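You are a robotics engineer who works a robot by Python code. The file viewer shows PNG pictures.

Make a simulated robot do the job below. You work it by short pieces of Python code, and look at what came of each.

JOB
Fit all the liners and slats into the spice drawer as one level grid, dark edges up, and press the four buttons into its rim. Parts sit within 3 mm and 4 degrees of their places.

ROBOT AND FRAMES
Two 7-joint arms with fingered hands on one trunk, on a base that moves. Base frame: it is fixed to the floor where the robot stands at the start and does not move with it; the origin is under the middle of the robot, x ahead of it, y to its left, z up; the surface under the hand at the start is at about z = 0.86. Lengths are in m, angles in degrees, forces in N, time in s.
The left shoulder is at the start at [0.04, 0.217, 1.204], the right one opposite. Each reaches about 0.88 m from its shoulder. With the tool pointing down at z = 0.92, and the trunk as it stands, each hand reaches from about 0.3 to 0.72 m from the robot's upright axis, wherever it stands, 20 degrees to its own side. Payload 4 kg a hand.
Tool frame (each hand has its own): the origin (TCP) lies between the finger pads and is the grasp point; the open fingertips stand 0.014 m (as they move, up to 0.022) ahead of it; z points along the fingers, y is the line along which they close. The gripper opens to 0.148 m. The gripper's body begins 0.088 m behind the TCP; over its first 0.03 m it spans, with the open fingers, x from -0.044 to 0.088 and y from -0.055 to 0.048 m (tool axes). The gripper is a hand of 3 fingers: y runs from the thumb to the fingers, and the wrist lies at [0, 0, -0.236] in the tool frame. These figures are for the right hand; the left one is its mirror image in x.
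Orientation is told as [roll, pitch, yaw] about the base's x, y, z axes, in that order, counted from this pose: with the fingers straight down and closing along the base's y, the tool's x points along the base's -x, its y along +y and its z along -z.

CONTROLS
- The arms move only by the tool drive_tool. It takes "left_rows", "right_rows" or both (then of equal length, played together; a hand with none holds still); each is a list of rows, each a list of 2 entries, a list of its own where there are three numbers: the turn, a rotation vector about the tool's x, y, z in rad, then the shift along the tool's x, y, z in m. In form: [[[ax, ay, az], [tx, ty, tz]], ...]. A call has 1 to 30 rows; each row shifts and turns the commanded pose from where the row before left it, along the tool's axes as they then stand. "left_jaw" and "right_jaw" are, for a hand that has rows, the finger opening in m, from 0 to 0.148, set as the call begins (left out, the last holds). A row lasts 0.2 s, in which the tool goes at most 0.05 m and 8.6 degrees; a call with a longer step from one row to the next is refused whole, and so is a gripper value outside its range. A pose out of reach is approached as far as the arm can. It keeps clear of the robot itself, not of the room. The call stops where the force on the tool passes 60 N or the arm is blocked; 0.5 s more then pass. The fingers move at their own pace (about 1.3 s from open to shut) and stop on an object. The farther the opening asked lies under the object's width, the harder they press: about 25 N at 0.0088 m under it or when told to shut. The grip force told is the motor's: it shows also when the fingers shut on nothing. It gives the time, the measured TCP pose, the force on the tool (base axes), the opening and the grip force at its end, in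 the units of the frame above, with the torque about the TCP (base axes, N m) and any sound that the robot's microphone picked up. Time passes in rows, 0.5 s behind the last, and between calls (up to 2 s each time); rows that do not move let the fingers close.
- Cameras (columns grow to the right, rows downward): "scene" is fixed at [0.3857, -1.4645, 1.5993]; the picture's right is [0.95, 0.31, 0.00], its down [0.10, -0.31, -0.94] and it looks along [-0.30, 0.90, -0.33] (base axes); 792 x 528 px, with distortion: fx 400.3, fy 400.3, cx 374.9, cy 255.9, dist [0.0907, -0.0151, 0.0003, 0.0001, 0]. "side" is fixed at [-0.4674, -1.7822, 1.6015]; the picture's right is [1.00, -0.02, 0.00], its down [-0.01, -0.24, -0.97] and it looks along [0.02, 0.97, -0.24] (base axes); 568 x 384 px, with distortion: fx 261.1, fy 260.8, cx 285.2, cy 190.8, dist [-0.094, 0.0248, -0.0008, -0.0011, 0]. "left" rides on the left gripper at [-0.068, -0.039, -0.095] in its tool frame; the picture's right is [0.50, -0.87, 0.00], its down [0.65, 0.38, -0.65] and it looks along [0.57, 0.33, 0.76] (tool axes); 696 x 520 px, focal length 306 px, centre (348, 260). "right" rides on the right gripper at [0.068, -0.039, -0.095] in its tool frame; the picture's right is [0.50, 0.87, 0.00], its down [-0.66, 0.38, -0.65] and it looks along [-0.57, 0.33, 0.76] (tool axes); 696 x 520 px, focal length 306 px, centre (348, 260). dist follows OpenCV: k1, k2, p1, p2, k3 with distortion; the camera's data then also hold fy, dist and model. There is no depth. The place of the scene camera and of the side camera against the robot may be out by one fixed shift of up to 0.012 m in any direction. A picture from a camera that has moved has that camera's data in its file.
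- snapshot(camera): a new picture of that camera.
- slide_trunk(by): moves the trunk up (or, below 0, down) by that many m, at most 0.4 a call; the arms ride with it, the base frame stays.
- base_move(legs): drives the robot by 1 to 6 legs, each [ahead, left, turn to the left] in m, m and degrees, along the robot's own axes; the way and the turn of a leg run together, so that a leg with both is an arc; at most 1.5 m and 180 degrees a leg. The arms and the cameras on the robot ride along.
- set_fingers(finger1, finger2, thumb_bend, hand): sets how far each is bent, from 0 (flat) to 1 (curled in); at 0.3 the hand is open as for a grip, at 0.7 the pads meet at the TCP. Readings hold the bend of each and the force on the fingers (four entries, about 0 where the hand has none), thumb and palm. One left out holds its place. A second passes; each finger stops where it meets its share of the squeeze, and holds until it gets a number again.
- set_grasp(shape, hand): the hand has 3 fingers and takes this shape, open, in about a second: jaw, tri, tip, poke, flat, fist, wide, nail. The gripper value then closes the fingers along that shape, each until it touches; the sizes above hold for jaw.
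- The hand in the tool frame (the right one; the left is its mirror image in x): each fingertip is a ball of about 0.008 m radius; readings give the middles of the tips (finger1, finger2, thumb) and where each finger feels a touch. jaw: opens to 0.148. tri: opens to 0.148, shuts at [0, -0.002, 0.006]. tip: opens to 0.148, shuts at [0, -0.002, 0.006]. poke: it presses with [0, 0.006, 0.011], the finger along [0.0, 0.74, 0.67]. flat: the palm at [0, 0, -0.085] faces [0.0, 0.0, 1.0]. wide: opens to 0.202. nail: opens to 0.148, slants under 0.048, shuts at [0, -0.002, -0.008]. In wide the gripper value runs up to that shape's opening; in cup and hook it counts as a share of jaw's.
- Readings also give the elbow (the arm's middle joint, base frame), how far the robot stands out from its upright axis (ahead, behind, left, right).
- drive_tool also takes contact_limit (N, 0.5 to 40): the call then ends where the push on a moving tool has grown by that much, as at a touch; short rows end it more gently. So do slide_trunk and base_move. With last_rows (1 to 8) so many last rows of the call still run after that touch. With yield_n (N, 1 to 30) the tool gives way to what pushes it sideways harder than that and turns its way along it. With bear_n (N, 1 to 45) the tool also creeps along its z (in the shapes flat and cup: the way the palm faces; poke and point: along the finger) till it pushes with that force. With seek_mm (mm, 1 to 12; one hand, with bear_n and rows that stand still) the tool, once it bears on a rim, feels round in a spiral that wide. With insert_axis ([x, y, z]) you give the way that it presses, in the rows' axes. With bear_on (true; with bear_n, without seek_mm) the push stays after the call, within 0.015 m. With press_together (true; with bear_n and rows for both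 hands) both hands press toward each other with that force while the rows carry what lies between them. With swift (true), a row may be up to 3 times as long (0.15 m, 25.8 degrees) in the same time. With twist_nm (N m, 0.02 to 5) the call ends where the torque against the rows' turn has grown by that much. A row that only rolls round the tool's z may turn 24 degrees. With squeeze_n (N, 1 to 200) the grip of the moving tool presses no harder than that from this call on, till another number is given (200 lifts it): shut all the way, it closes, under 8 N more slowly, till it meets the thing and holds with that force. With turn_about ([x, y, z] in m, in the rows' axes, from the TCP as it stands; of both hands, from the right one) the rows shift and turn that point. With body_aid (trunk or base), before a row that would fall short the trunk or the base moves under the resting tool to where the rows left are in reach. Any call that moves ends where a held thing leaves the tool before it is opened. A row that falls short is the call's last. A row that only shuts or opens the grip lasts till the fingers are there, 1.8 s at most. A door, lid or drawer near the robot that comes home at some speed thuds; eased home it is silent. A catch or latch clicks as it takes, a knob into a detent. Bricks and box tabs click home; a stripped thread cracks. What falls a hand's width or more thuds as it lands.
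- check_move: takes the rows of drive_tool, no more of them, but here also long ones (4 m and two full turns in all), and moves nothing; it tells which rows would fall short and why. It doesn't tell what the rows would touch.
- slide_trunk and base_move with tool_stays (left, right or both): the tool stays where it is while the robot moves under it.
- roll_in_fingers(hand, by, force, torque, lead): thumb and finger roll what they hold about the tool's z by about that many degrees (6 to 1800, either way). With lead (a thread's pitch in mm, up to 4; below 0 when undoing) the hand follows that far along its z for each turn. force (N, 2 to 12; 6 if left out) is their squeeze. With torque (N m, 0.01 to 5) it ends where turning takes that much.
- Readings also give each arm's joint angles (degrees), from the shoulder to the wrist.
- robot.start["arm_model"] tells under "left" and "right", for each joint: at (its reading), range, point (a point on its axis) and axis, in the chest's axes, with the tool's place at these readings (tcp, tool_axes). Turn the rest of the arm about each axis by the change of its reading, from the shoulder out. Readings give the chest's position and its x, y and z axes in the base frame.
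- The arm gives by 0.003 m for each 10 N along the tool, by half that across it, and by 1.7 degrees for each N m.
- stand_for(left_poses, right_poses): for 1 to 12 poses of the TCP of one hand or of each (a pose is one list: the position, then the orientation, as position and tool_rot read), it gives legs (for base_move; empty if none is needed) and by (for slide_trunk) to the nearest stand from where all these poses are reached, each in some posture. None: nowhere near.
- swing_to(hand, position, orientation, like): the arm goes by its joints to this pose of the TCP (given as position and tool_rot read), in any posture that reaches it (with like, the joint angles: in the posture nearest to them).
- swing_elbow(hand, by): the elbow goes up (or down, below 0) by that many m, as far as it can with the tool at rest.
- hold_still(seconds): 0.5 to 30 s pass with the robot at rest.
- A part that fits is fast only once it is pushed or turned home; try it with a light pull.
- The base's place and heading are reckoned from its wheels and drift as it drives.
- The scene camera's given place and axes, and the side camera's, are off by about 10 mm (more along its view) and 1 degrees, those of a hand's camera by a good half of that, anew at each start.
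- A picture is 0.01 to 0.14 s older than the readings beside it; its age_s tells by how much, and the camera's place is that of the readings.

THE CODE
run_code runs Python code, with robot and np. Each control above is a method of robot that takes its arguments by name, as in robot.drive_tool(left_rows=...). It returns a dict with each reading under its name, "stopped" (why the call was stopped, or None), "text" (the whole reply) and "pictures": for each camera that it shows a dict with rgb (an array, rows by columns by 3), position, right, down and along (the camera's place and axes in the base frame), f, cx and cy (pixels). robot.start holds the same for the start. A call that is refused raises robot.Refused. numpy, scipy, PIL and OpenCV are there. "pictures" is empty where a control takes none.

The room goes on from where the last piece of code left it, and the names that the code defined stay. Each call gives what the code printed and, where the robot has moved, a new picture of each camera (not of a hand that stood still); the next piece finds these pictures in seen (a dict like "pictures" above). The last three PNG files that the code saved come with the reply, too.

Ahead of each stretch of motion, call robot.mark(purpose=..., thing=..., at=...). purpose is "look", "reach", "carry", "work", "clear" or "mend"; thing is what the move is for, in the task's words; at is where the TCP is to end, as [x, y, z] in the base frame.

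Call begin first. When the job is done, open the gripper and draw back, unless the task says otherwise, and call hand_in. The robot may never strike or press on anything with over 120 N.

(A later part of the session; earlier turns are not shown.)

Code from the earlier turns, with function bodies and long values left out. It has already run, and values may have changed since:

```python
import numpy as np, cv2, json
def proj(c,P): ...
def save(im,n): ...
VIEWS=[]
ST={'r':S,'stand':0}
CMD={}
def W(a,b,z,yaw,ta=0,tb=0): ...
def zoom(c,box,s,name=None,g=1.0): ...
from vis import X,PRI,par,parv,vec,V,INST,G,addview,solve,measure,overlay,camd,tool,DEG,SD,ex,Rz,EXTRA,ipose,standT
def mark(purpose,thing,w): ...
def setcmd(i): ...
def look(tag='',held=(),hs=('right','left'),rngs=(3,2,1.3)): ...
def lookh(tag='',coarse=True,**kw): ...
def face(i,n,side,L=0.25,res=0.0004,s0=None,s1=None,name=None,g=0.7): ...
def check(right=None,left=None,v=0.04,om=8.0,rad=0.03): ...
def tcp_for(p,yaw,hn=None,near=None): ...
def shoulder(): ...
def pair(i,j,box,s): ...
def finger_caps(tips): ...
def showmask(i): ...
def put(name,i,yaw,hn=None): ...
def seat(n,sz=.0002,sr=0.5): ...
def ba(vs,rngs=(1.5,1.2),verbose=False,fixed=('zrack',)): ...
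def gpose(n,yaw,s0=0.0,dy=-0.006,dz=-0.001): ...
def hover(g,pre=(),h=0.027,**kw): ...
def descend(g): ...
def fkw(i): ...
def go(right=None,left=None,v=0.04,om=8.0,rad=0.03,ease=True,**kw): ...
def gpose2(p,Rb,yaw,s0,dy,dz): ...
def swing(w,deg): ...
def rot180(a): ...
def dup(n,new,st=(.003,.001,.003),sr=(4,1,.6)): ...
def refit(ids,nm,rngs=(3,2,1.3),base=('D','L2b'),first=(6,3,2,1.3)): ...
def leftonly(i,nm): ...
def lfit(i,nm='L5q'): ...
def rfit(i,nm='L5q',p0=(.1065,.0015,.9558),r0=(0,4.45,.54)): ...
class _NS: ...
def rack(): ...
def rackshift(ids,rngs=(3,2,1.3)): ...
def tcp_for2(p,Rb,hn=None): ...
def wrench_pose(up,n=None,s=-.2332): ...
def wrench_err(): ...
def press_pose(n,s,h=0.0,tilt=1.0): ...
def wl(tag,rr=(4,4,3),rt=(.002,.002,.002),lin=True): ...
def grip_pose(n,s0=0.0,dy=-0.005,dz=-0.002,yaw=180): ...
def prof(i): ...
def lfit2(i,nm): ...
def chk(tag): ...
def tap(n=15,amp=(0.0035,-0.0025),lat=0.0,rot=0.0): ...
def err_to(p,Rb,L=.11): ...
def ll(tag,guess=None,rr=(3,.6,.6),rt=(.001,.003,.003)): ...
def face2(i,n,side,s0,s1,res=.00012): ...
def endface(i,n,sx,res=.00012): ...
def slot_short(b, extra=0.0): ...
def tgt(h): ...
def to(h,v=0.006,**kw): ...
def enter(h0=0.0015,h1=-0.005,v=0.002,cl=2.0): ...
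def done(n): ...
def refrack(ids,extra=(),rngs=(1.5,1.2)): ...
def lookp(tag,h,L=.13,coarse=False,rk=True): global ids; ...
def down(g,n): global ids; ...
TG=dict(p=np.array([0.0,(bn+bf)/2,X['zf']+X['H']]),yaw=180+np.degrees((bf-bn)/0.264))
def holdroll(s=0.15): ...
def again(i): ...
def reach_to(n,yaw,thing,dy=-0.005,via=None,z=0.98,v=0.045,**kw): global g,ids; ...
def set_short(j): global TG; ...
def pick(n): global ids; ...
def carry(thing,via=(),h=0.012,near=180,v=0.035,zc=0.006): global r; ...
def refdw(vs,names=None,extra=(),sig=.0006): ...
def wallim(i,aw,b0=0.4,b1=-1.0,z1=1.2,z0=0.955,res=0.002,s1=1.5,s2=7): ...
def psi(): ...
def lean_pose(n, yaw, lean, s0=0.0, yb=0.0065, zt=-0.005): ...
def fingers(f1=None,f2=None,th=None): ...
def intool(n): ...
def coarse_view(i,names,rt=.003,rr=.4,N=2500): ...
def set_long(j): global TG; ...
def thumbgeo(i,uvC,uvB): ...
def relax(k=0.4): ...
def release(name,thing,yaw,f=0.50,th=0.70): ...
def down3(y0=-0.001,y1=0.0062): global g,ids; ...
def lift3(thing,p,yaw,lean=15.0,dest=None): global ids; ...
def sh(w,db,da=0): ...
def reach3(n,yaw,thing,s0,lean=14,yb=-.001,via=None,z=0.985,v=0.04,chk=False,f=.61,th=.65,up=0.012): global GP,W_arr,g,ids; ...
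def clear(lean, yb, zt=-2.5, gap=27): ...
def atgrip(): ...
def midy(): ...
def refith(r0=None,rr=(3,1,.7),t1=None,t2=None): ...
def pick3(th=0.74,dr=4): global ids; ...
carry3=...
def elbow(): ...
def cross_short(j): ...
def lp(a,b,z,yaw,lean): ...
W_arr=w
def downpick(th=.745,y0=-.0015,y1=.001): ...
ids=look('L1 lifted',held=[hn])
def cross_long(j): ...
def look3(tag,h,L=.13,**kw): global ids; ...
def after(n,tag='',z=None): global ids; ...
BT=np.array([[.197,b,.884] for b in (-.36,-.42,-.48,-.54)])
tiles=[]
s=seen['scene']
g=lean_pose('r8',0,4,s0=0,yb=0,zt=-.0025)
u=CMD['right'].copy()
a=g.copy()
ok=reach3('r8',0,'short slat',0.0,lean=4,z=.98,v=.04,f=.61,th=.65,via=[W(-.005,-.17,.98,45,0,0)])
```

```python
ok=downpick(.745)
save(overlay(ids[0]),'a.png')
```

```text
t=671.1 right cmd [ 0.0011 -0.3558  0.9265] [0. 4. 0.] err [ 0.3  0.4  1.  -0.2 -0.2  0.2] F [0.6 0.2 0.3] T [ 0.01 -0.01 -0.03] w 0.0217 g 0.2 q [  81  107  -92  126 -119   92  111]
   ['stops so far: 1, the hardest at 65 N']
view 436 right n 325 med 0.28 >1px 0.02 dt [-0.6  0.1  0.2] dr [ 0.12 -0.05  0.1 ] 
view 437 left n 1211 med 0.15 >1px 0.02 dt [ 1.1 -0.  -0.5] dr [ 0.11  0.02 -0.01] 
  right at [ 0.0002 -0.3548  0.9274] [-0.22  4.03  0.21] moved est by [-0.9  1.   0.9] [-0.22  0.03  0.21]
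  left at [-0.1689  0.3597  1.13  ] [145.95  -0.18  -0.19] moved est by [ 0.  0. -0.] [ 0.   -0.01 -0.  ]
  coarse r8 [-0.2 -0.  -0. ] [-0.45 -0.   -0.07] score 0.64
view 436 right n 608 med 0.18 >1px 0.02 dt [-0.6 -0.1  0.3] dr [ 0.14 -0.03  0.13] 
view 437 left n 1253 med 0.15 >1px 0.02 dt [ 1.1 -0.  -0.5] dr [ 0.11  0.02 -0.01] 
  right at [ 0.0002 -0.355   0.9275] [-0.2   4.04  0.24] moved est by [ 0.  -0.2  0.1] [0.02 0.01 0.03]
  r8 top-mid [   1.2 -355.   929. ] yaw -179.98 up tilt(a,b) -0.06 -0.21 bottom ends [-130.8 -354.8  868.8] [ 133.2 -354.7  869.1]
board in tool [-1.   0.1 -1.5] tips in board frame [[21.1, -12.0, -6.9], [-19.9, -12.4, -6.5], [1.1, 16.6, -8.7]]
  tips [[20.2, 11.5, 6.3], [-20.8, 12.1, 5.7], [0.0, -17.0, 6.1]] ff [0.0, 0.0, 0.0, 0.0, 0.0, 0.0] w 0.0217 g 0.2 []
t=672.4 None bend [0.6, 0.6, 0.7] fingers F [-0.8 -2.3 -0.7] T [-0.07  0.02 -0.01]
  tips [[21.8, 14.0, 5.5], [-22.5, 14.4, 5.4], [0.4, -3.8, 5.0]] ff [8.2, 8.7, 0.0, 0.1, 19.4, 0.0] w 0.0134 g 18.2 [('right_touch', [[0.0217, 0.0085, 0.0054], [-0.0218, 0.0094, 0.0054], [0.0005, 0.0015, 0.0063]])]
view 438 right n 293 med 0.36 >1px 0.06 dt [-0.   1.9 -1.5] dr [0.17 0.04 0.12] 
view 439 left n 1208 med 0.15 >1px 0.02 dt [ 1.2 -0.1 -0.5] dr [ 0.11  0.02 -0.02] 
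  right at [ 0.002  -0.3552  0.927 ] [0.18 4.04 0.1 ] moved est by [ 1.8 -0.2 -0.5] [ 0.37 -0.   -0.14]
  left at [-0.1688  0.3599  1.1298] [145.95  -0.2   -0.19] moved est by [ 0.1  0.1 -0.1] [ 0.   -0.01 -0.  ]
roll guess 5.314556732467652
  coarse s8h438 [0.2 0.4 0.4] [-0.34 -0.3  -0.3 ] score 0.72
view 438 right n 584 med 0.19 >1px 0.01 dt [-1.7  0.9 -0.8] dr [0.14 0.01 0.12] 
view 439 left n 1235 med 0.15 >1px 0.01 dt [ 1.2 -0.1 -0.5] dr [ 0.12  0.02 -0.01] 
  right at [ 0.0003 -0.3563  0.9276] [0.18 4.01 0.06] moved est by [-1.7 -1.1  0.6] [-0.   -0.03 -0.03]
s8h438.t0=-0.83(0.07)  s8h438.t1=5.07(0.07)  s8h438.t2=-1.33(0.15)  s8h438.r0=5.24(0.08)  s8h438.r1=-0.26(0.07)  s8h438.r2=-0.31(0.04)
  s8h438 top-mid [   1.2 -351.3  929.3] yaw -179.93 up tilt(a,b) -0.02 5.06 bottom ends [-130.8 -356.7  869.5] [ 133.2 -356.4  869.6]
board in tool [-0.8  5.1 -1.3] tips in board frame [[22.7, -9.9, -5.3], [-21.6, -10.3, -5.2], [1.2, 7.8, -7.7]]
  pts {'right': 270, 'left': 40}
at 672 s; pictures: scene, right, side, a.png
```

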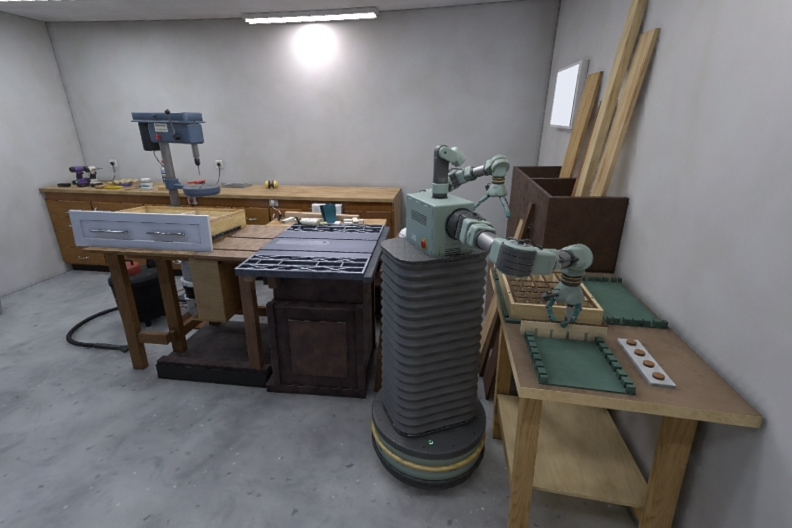

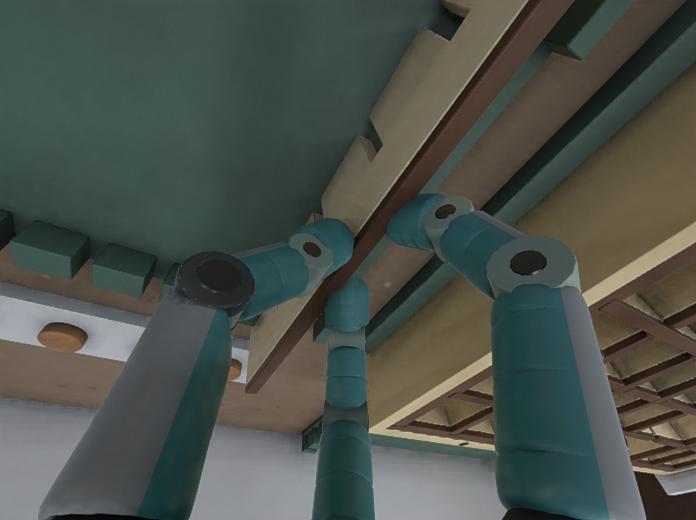

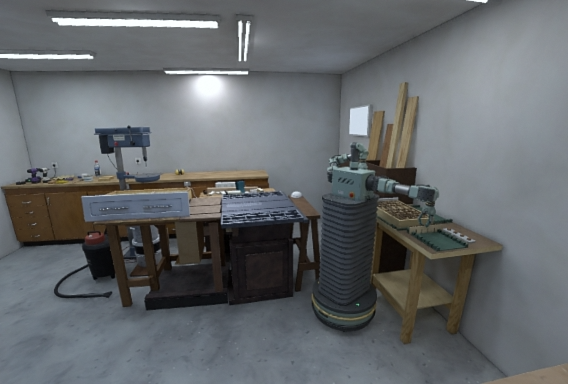

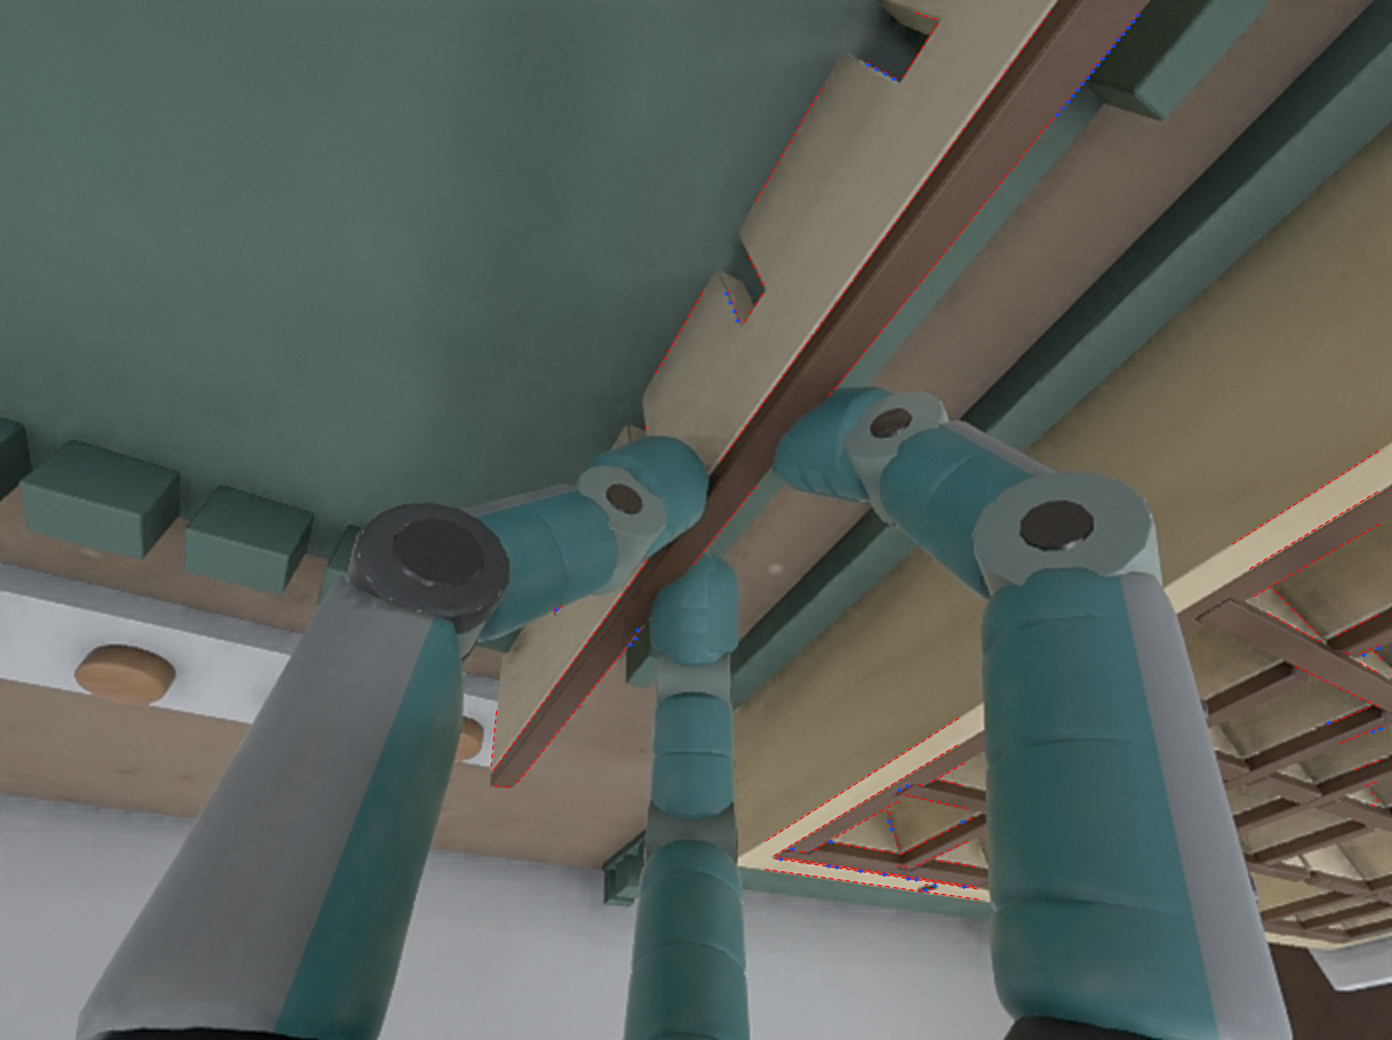

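```python
set_short(4)
dest=tcp_for(tgt(-.04),TG['yaw'],near=0); print(dest)
ok=lift3('short slat',[.001,-.355,.929],180,lean=8.5,dest=dest[:3])
hn=again(len(VIEWS)); ids=look('r8 lifted',held=[hn],rngs=(4,3,2.5,2,1.3)); refith(rr=(3,1,.7)); ST['ids']=ids
w=tcp_for(tgt(.015),TG['yaw'],near=0); u=CMD['right'].copy(); u[2]=w[2]+.008; u[1]+=.015
print(w); r=check(right=[u,w,tcp_for(tgt(-.042),TG['yaw'],near=0)])
save(overlay(ids[0]),'a.png')
```

```text
target {'p': array([-0.0002,  0.0468,  0.9355]), 'yaw': np.float64(179.95414203648062)} 0.04686054323320171 0.046646043416153395
[-0.001   0.042   0.9538  0.0602  9.0706  0.0651]
t=674.5 right cmd [ 0.0003 -0.3598  0.9557] [0.1  8.5  0.07] err [ 0.5 -1.4 -2.1 -0.1 -0.2  0. ] F [-0.4 -0.  -1.4] T [-0.02  0.    0.01] w 0.0134 g 17.1 q [  82  110  -88  124 -113   94  104]
   ['stops so far: 1, the hardest at 65 N']
  tips [[21.8, 14.0, 5.5], [-22.0, 13.6, 7.4], [0.4, -3.8, 5.0]] ff [8.7, 9.1, 0.0, 0.1, 17.8, 0.1] w 0.0134 g 17.1 [('right_touch', [[0.0221, 0.0094, 0.006], [-0.0227, 0.008, 0.0063], [0.0003, 0.0, 0.006]])]
view 440 right n 481 med 0.30 >1px 0.03 dt [-1.5  1.7  0.4] dr [0.14 0.05 0.16] 
view 441 left n 1220 med 0.14 >1px 0.02 dt [ 1.2 -0.  -0.5] dr [ 0.11  0.02 -0.01] 
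  right at [ 0.0008 -0.3597  0.9535] [0.16 8.37 0.15] moved est by [ 0.4  0.2 -2.3] [ 0.05 -0.13  0.08]
  left at [-0.1689  0.3597  1.13  ] [145.94  -0.18  -0.19] moved est by [-0.1 -0.2  0.1] [-0.01  0.01  0.  ]
  coarse s8h440 [-0.   0.3 -0.4] [-0.92 -0.56 -0.27] score 0.72
view 440 right n 743 med 0.25 >1px 0.01 dt [-1.5  1.6  0.5] dr [0.13 0.06 0.15] 
view 441 left n 1252 med 0.14 >1px 0.01 dt [ 1.1 -0.1 -0.5] dr [0.12 0.01 0.01] 
  right at [ 0.0007 -0.3598  0.9536] [0.14 8.36 0.16] moved est by [-0.1 -0.1  0.1] [-0.01 -0.01  0.01]
s8h440.t0=-0.97(0.07)  s8h440.t1=4.86(0.07)  s8h440.t2=-0.54(0.14)  s8h440.r0=3.81(0.07)  s8h440.r1=-0.72(0.07)  s8h440.r2=-0.61(0.04)
  s8h440 top-mid [   1.7 -355.1  954.8] yaw 179.76 up tilt(a,b) 0.55 -0.72 bottom ends [-130.9 -353.8  896.1] [ 133.1 -354.9  893.5]
board in tool [-1.   4.9 -0.5] tips in board frame [[22.8, -9.7, -4.9], [-21.0, -9.9, -6.6], [1.3, 7.9, -6.7]]
  pts {'right': 268, 'left': 50}
[-0.0011  0.042   1.0097  0.3804  7.6425 -0.3633]
every row is in reach
at 674 s; pictures: scene, right, side, a.png
```

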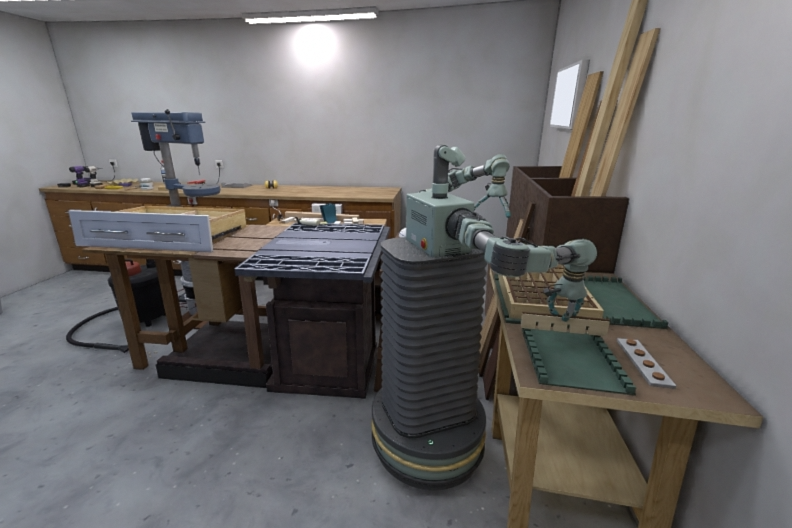

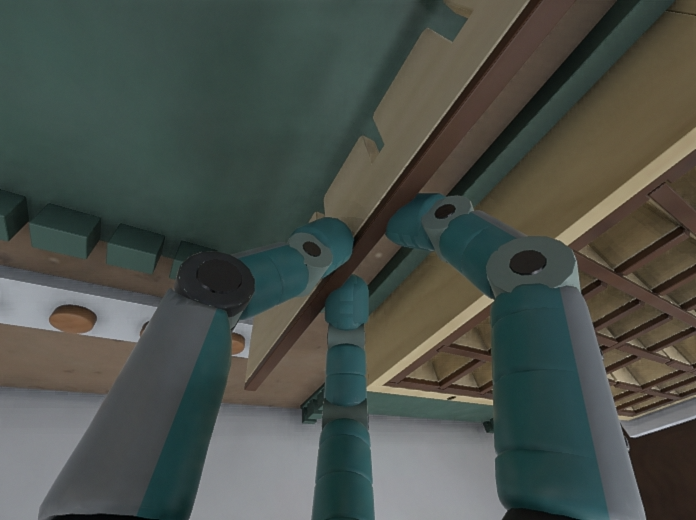

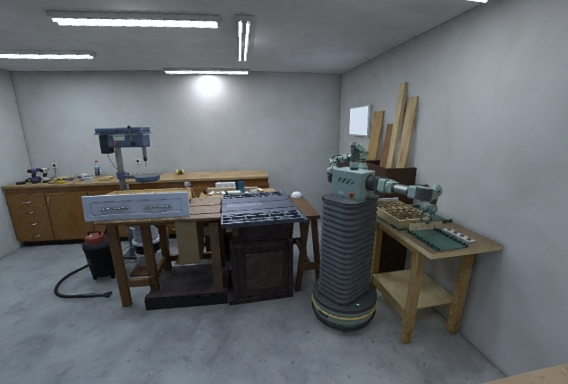

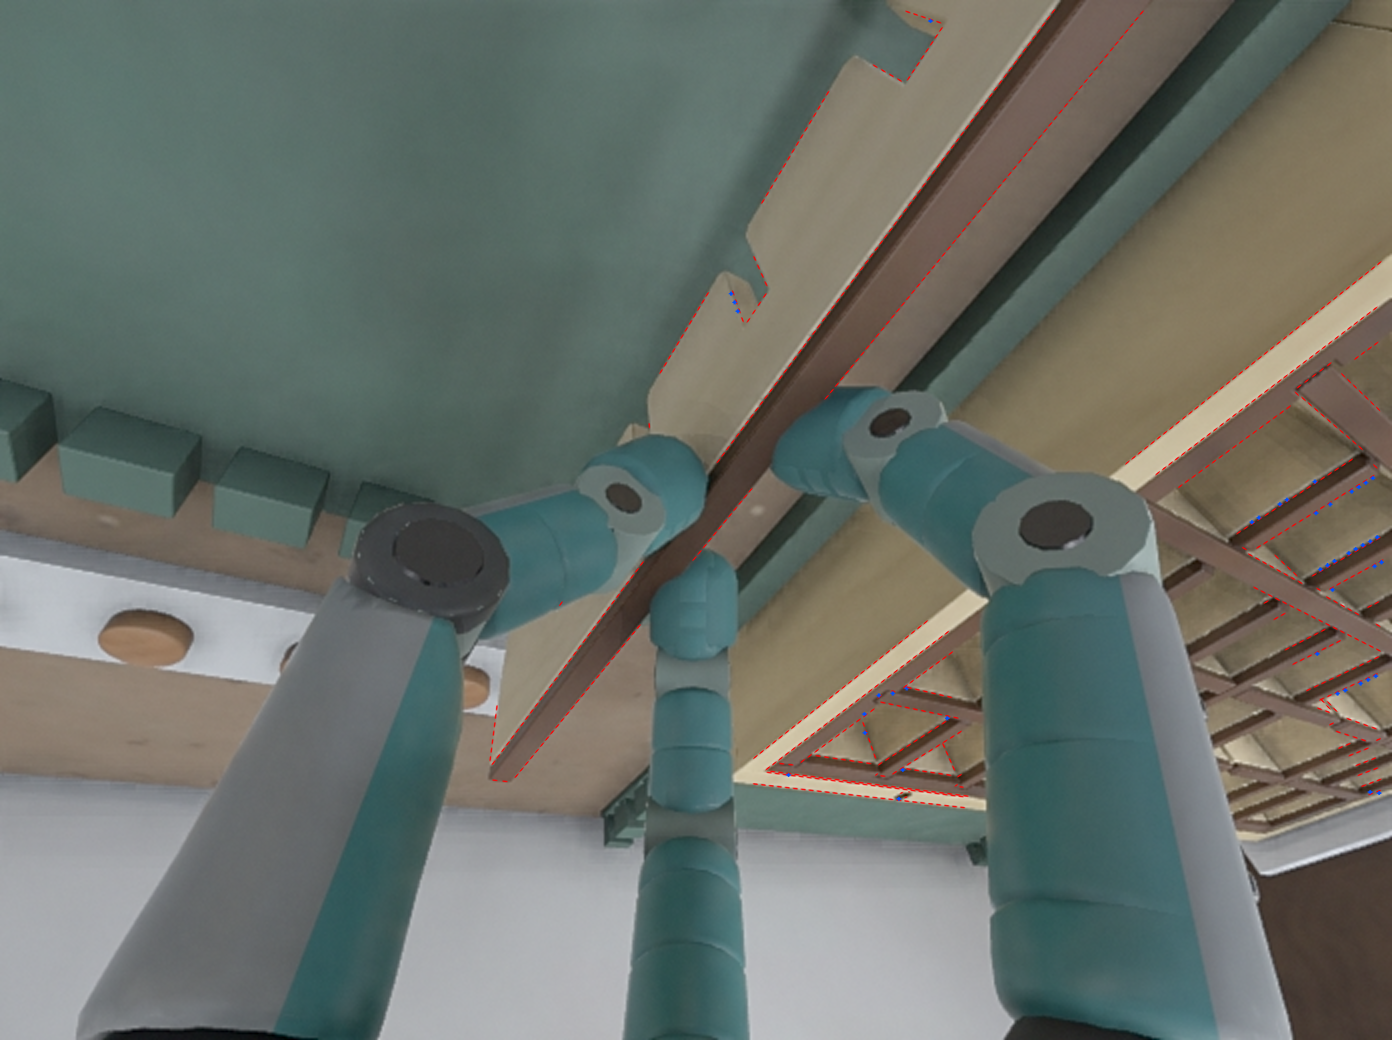

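```python
carry3('r8 over place',near=0,h=.015,zc=.008,drift=(0,.015),v=.035)
save(overlay(ids[0]),'a.png'); save(overlay(ids[1],(200,180,560,460),4),'b.png')
```

```text
t=678.7 right cmd [-0.0011  0.042   1.0097] [ 0.38  7.64 -0.36] err [ 3.6  0.8 -0.3 -0.3  0.1 -0.2] F [ 0.5  0.3 -0.2] T [ 0.04 -0.01 -0.02] w 0.0135 g 17.6 q [  87   42  -77  120 -127  114  160]
   ['stops so far: 1, the hardest at 65 N']
view 442 right n 1543 med 0.22 >1px 0.05 dt [-0.1  2.1  0.5] dr [ 0.   -0.04 -0.02] 
view 443 left n 979 med 0.16 >1px 0.02 dt [-0.1 -0.3 -1.1] dr [ 0.07 -0.   -0.01] 
  right at [0.003  0.045  1.0102] [ 0.12  7.83 -0.71] moved est by [4.1 3.  0.4] [-0.26  0.18 -0.35]
  left at [-0.1693  0.361   1.13  ] [145.94  -0.23  -0.17] moved est by [-0.3  1.3  0. ] [-0.   -0.05  0.02]
  coarse s8h442 [0.1 0.6 0.5] [-0.83 -0.27 -0.06] score 0.74
view 442 right n 1774 med 0.22 >1px 0.03 dt [-0.1  2.1  0.5] dr [-0.   -0.04 -0.02] 
view 443 left n 1064 med 0.16 >1px 0.01 dt [-0.1 -0.3 -1.1] dr [ 0.08  0.01 -0.01] 
  right at [0.003  0.045  1.0102] [ 0.12  7.82 -0.71] moved est by [0. 0. 0.] [-0. -0.  0.]
s8h442.t0=-0.92(0.06)  s8h442.t1=4.36(0.05)  s8h442.t2=-1.39(0.08)  s8h442.r0=2.78(0.06)  s8h442.r1=-1.02(0.05)  s8h442.r2=-0.61(0.03)
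  s8h442 top-mid [   3.9   49.1 1012.2] yaw 179.69 up tilt(a,b) -0.01 -1.22 bottom ends [-128.1   51.1  952.2] [135.9  49.7 952.2]
board in tool [-0.9  4.4 -1.4] tips in board frame [[22.7, -10.2, -6.0], [-21.1, -10.3, -7.4], [1.2, 7.4, -7.3]]
  pts {'right': 260, 'left': 94}
  err top-mid [4.1 2.3 1.2] bottom -s [4.1 3.  1.2] +s [4.1 4.2 1.2] rot [ 1.22 -0.01 -0.26]
  tips [[21.8, 14.0, 5.5], [-22.0, 13.6, 7.4], [0.4, -3.8, 5.0]] ff [8.5, 8.9, 0.0, 0.0, 17.5, 0.1] w 0.0135 g 17.6 [('right_touch', [[0.0228, 0.009, 0.0063], [-0.0228, 0.0088, 0.0055], [0.0, 0.0006, 0.0062]])]
at 679 s; pictures: scene, right, side, a.png, b.png
```

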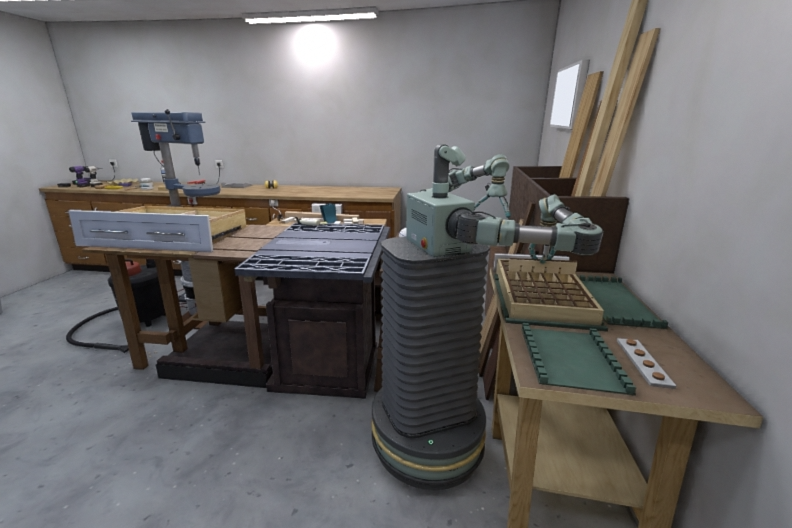

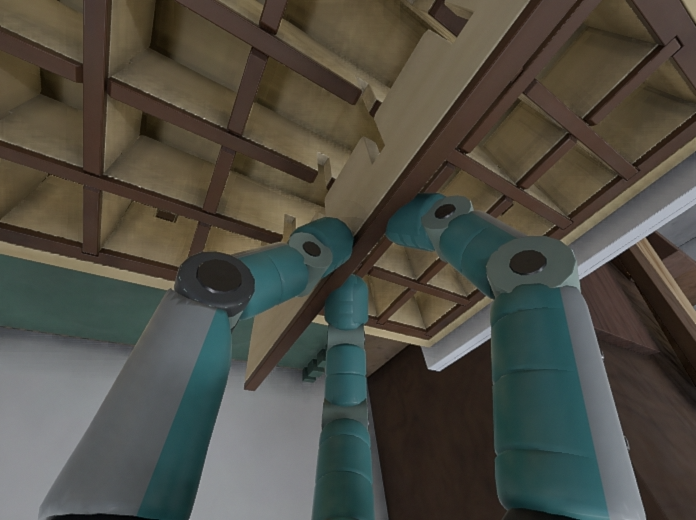

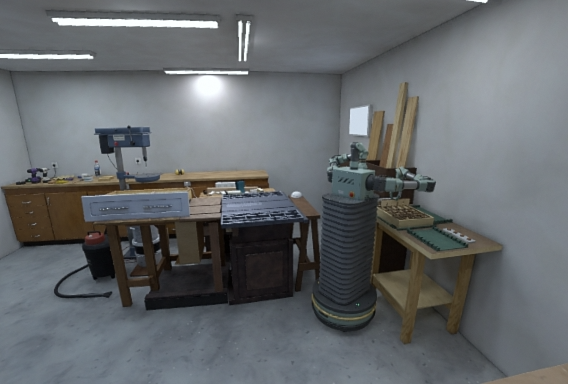

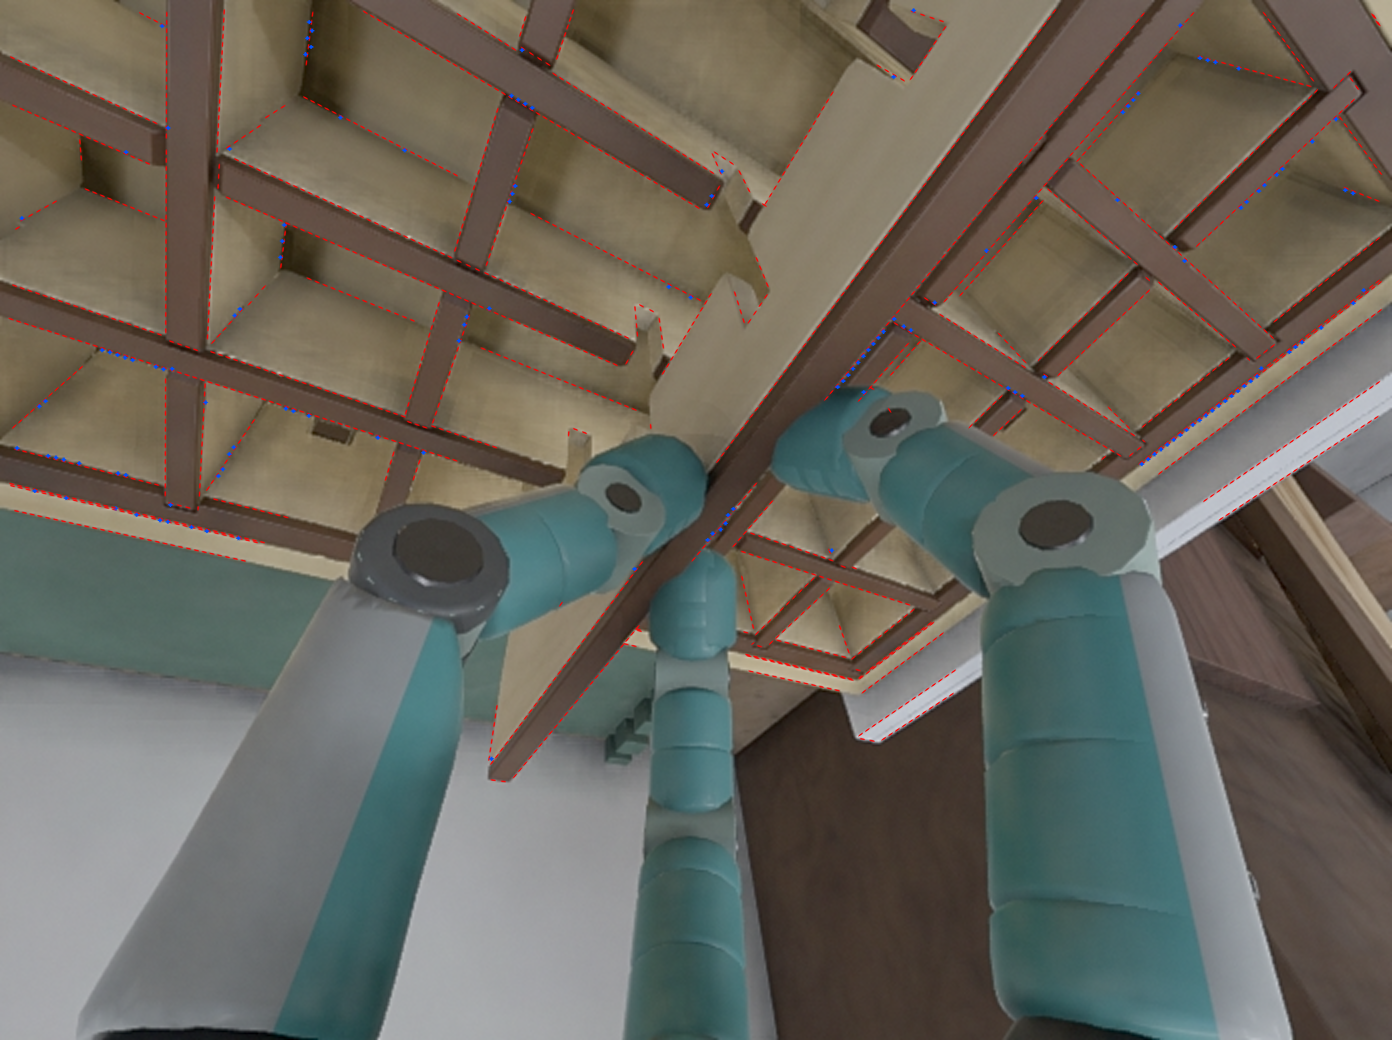

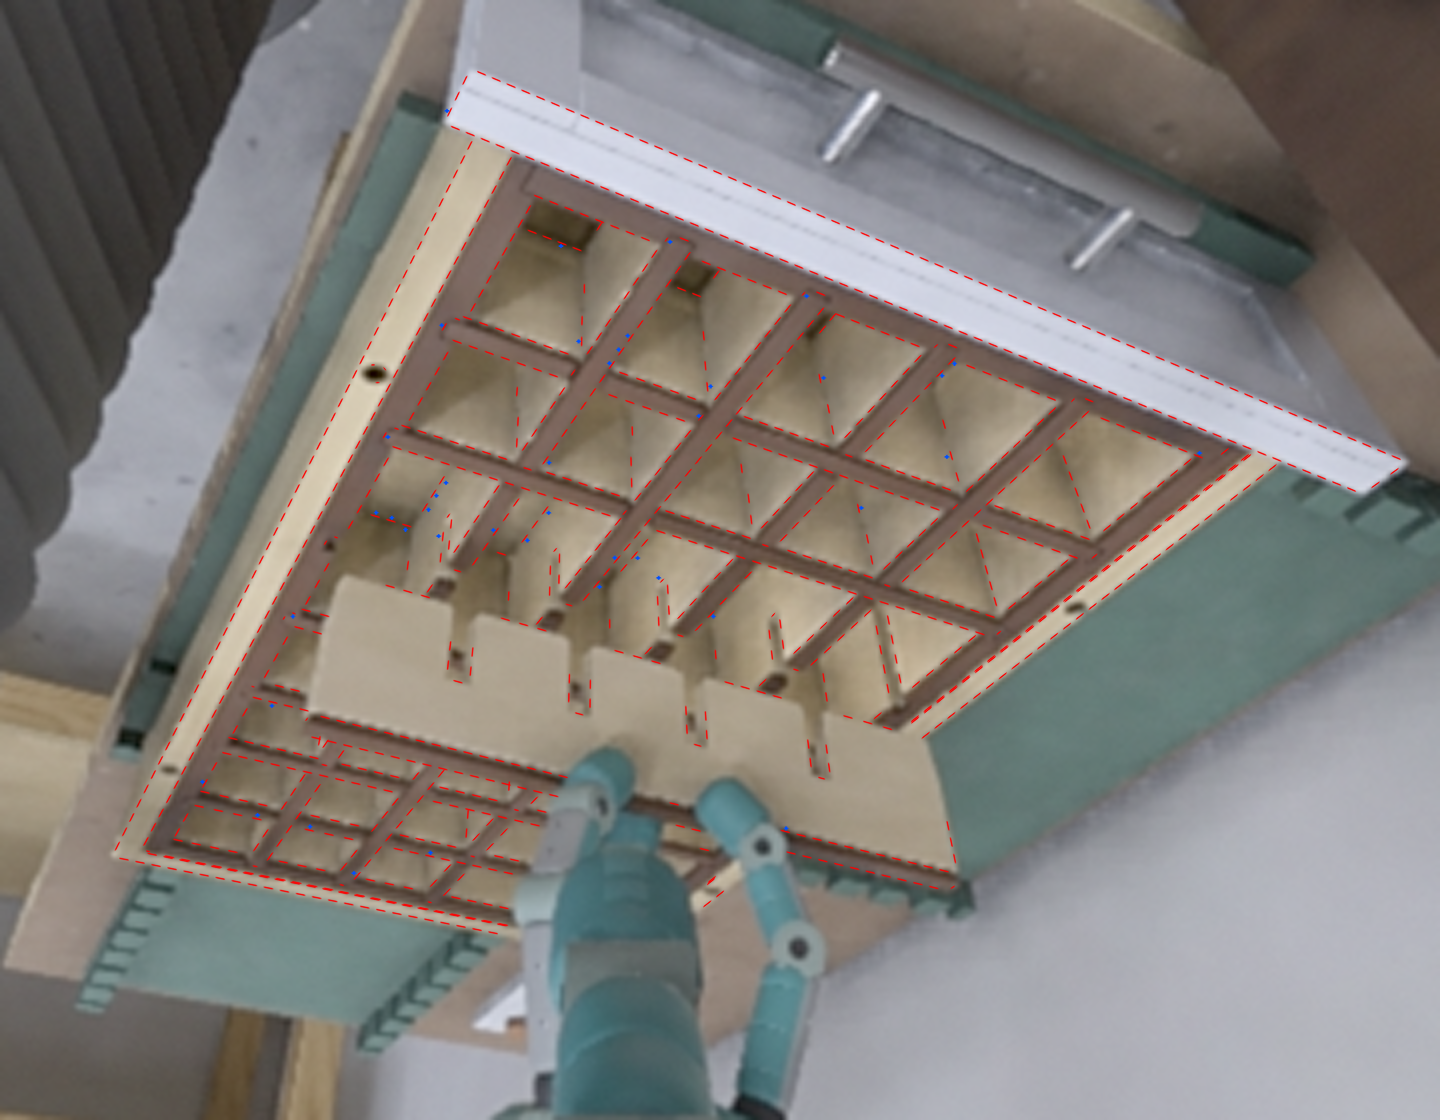

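```python
import time, inspect
refdw([442,443,432,433,430,431],names=['L1b','L2b','L3b','L4b','L5b','L6b'],extra=[ST['held']],sig=.0005)
cross_short(4); set_short(4); TG['p'][0]=-.0002; setcmd(442)
e=err_to(tgt(.016),Rz(TG['yaw']*DEG),L=.13)
print(W_arr, CMD['right'])
save(overlay(442),'a.png'); save(overlay(443),'b.png')
```

```text
view 442 right n 1802 med 0.20 >1px 0.03 dt [0.1 2.1 0.5] dr [-0.01 -0.02 -0.  ] 
view 443 left n 1060 med 0.16 >1px 0.01 dt [ 0.1 -0.3 -1.1] dr [ 0.08  0.01 -0.01] 
view 432 right n 1643 med 0.20 >1px 0.02 dt [-0.8  1.2 -0.6] dr [ 0.09  0.03 -0.11] 
view 433 left n 1095 med 0.14 >1px 0.01 dt [ 1.   0.7 -0.4] dr [ 0.11  0.01 -0.03] 
view 430 right n 1622 med 0.20 >1px 0.01 dt [-0.9  1.3 -0.6] dr [ 0.09  0.04 -0.1 ] 
view 431 left n 1089 med 0.14 >1px 0.01 dt [ 1.   0.7 -0.5] dr [ 0.1   0.   -0.02] 
  L1b [-34.04  -0.11 935.28] [ 0.23 -0.   -0.06] change [ 0.12  0.03 -0.14] [-0.08 -0.01  0.  ] sd [np.float64(0.04), np.float64(0.07)]
  L2b [-133.58    0.94  934.88] [0.69 0.04 0.  ] change [ 0.36  0.1  -0.52] [ 0.38  0.03 -0.03] sd [np.float64(0.07), np.float64(0.05)]
  L3b [ 71.71   0.33 935.26] [-0.18  0.02  0.01] change [ 0.2  -0.04 -0.07] [0.14 0.02 0.03] sd [np.float64(0.05), np.float64(0.07)]
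  L4b [-81.77   0.77 935.38] [0.45 0.03 0.  ] change [0.28 0.03 0.11] [-0.22  0.02  0.05] sd [np.float64(0.05), np.float64(0.04)]
  L5b [133.78   0.91 935.32] [-0.48 -0.   -0.08] change [-0.26  0.29  0.15] [ 0.34  0.   -0.07] sd [np.float64(0.14), np.float64(0.12)]
  L6b [ 15.94   1.06 935.36] [-0.2  -0.   -0.03] change [0.16 0.37 0.05] [-0.31 -0.04  0.05] sd [np.float64(0.04), np.float64(0.07)]
L2b [-133.59   46.96  934.85] [-133.95   46.94  904.85]
L5b [133.85  46.93 935.32] [134.1   46.93 905.32]
L4b [-81.77  46.79 935.36] [-82.    46.78 905.36]
L6b [ 15.96  47.08 935.37] [ 16.07  47.08 905.37]
L3b [ 71.7   46.35 935.24] [ 71.8   46.35 905.24]
L1b [-33.99  45.91 935.28] [-34.11  45.91 905.28]
target {'p': array([-0.0002,  0.0469,  0.9355]), 'yaw': np.float64(179.9947717682952)} 0.0469559769338077 0.046931521972049695
  right at [0.0032 0.045  1.0102] [ 0.13  7.82 -0.69] moved est by [0.2 0.  0. ] [ 0.01 -0.01  0.02]
  err top-mid [4.3 2.2 0.2] bottom -s [4.2 2.8 0.2] +s [4.3 4.1 0.3] rot [ 1.2   0.   -0.29]
[-0.0011  0.042   1.0097  0.3804  7.6425 -0.3633] [ 0.0032  0.045   1.0102  0.1302  7.8182 -0.689 ]
at 679 s; pictures: a.png, b.png
```

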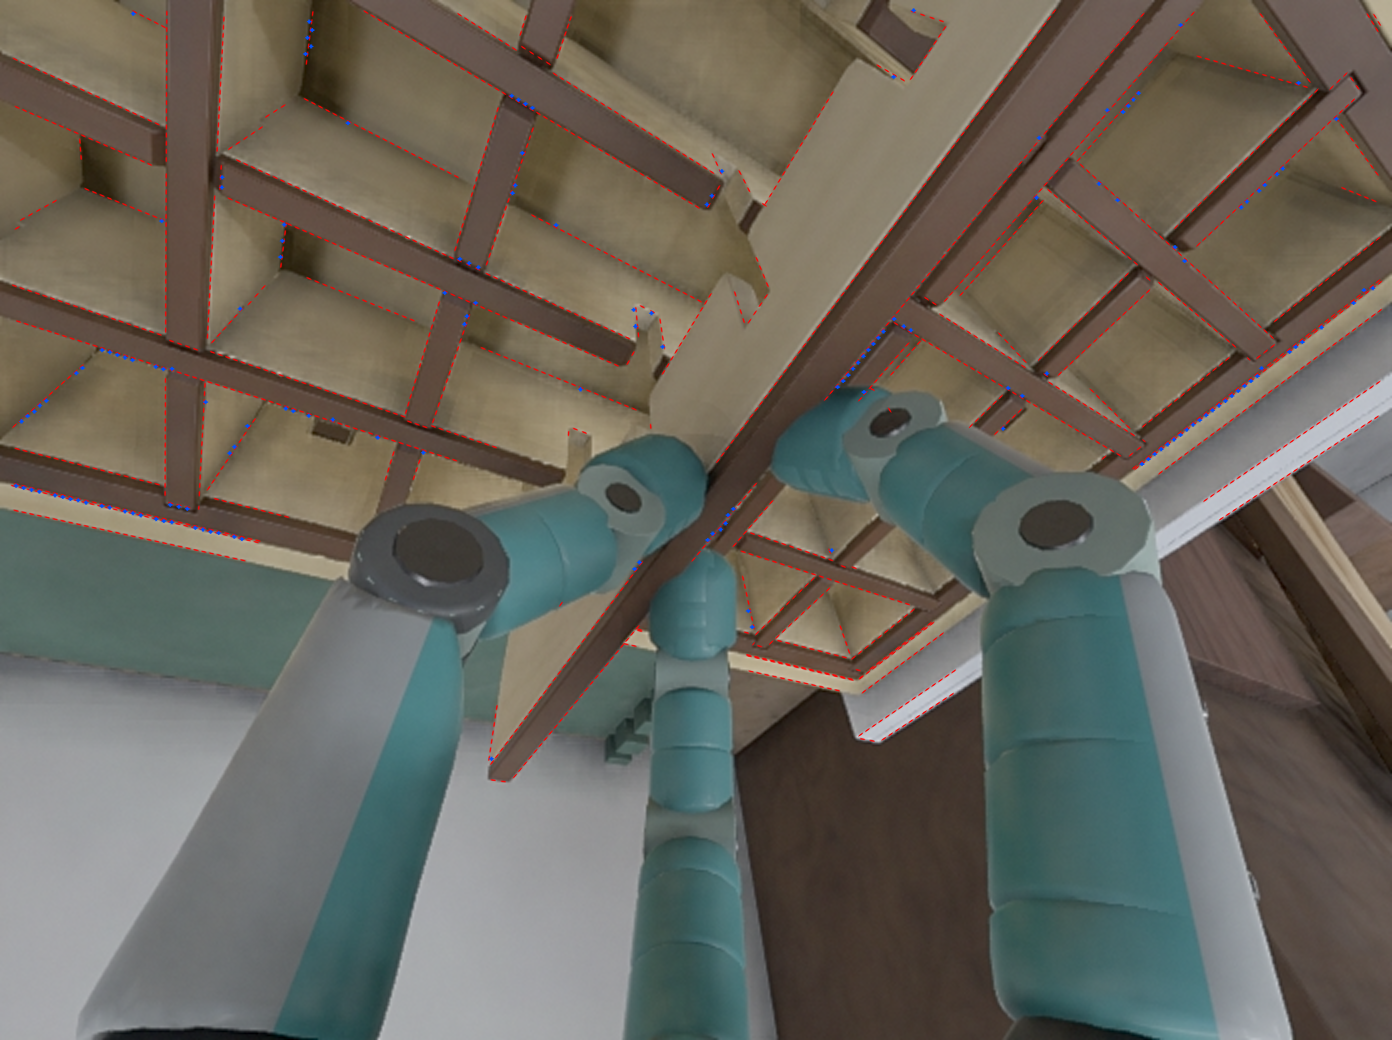

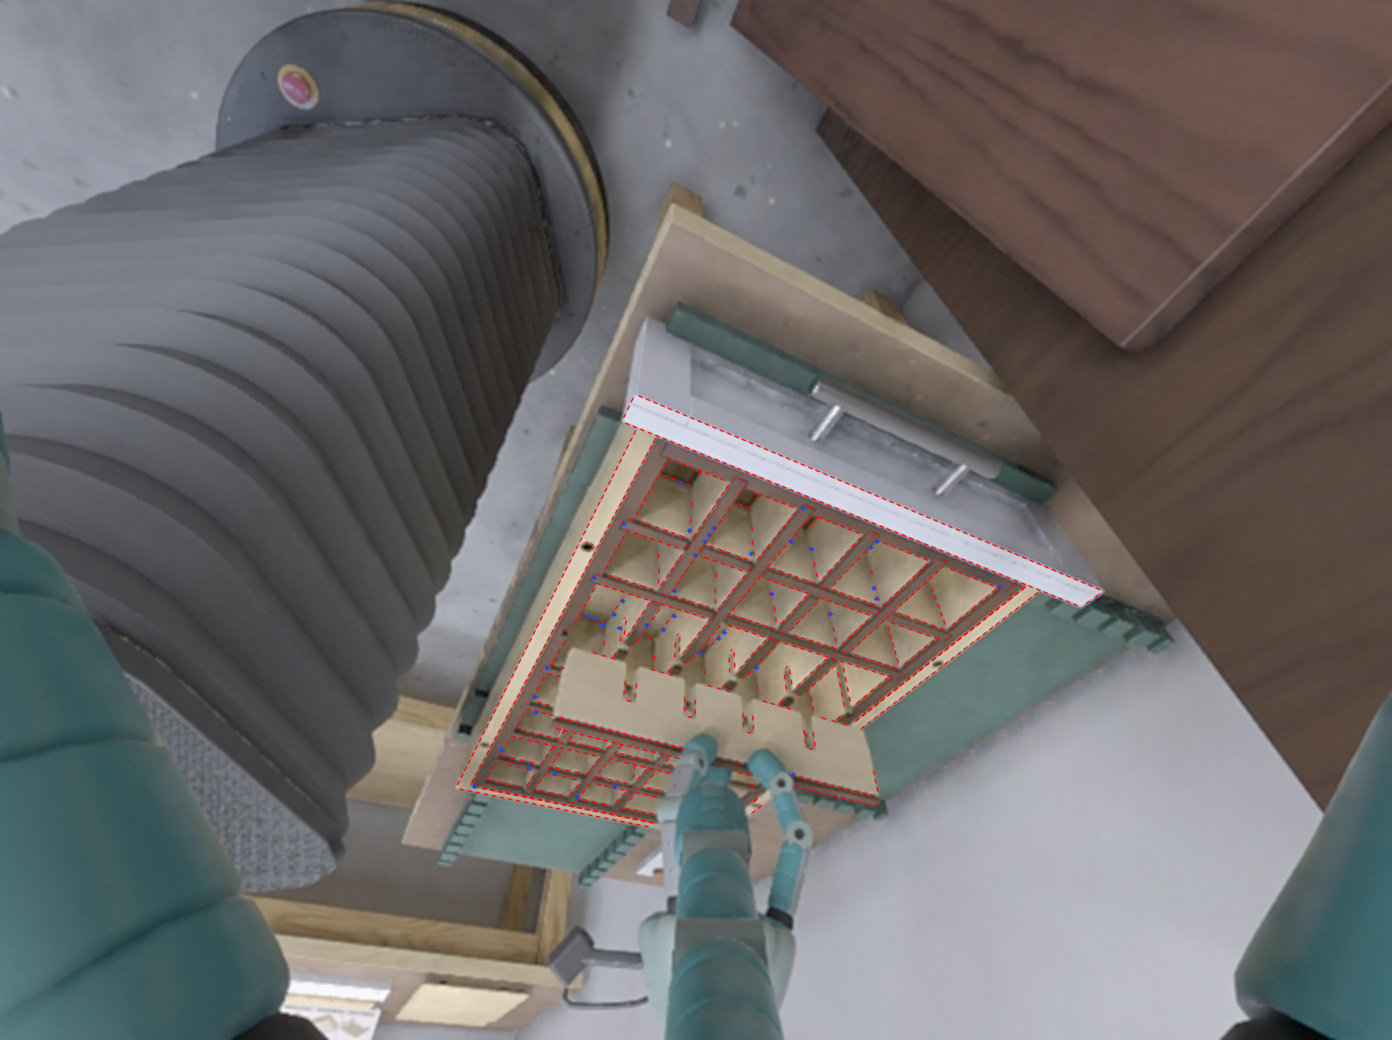

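```python
TG['p'][1]=.0467
relax(0.3); mark('carry','short slat',tcp_for(tgt(-.0415),TG['yaw'])[:3])
r=to(.003,v=.005); e=look3('s8_h3',.003)
save(overlay(ids[0]),'a.png'); save(overlay(ids[1],(200,180,560,460),4),'b.png')
```

```text
t=680.2 right cmd [-0.0011  0.0425  0.997 ] [ 0.43  6.62 -0.65] err [-1.3 -1.8  0.   0.1 -0.3  0.1] F [ 0.4  0.1 -0.6] T [-0.03 -0.02  0.  ] w 0.0135 g 17.5 q [  86   42  -79  121 -128  114  160]
   ['stops so far: 1, the hardest at 65 N']
view 444 right n 1590 med 0.22 >1px 0.06 dt [0.6 1.3 0.2] dr [ 0.05 -0.04  0.02] 
view 445 left n 958 med 0.15 >1px 0.02 dt [ 0.  -0.4 -1.1] dr [ 0.08  0.   -0.01] 
  right at [-0.0018  0.0415  0.9979] [ 0.5   6.29 -0.73] moved est by [-0.7 -1.   0.9] [ 0.07 -0.33 -0.08]
  left at [-0.1691  0.361   1.13  ] [145.93  -0.22  -0.17] moved est by [ 0.2 -0.   0. ] [-0.01  0.01  0.  ]
  coarse s8h444 [-0.   0.6 -0.3] [-0.01  0.19 -0.13] score 0.70
view 444 right n 1810 med 0.19 >1px 0.02 dt [0.6 1.3 0.2] dr [ 0.05 -0.04  0.02] 
view 445 left n 1041 med 0.16 >1px 0.01 dt [ 0.  -0.4 -1.1] dr [ 0.08  0.01 -0.01] 
  right at [-0.0018  0.0415  0.9979] [ 0.5   6.29 -0.73] moved est by [-0. -0.  0.] [-0. -0.  0.]
s8h444.t0=-0.92(0.07)  s8h444.t1=4.33(0.05)  s8h444.t2=-1.34(0.09)  s8h444.r0=2.66(0.06)  s8h444.r1=-1.02(0.05)  s8h444.r2=-0.59(0.03)
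  s8h444 top-mid [ -0.9  45.7 999.8] yaw -179.92 up tilt(a,b) -0.08 0.21 bottom ends [-132.9   45.3  939.6] [131.1  45.6 939.9]
board in tool [-0.9  4.3 -1.3] tips in board frame [[22.7, -10.2, -6.0], [-21.1, -10.3, -7.4], [1.2, 7.4, -7.2]]
  pts {'right': 263, 'left': 92}
  err top-mid [-0.7 -1.   0.8] bottom -s [-0.7 -1.1  1. ] +s [-0.7 -1.4  0.7] rot [-0.21 -0.08  0.08]
  tips [[21.8, 14.0, 5.5], [-22.0, 13.6, 7.4], [0.4, -3.8, 5.0]] ff [8.6, 9.0, 0.0, 0.0, 17.5, 0.0] w 0.0135 g 17.5 [('right_touch', [[0.0222, 0.009, 0.0059], [-0.0222, 0.0078, 0.0064], [0.0003, -0.0002, 0.0064]])]
at 680 s; pictures: scene, right, side, a.png, b.png
```

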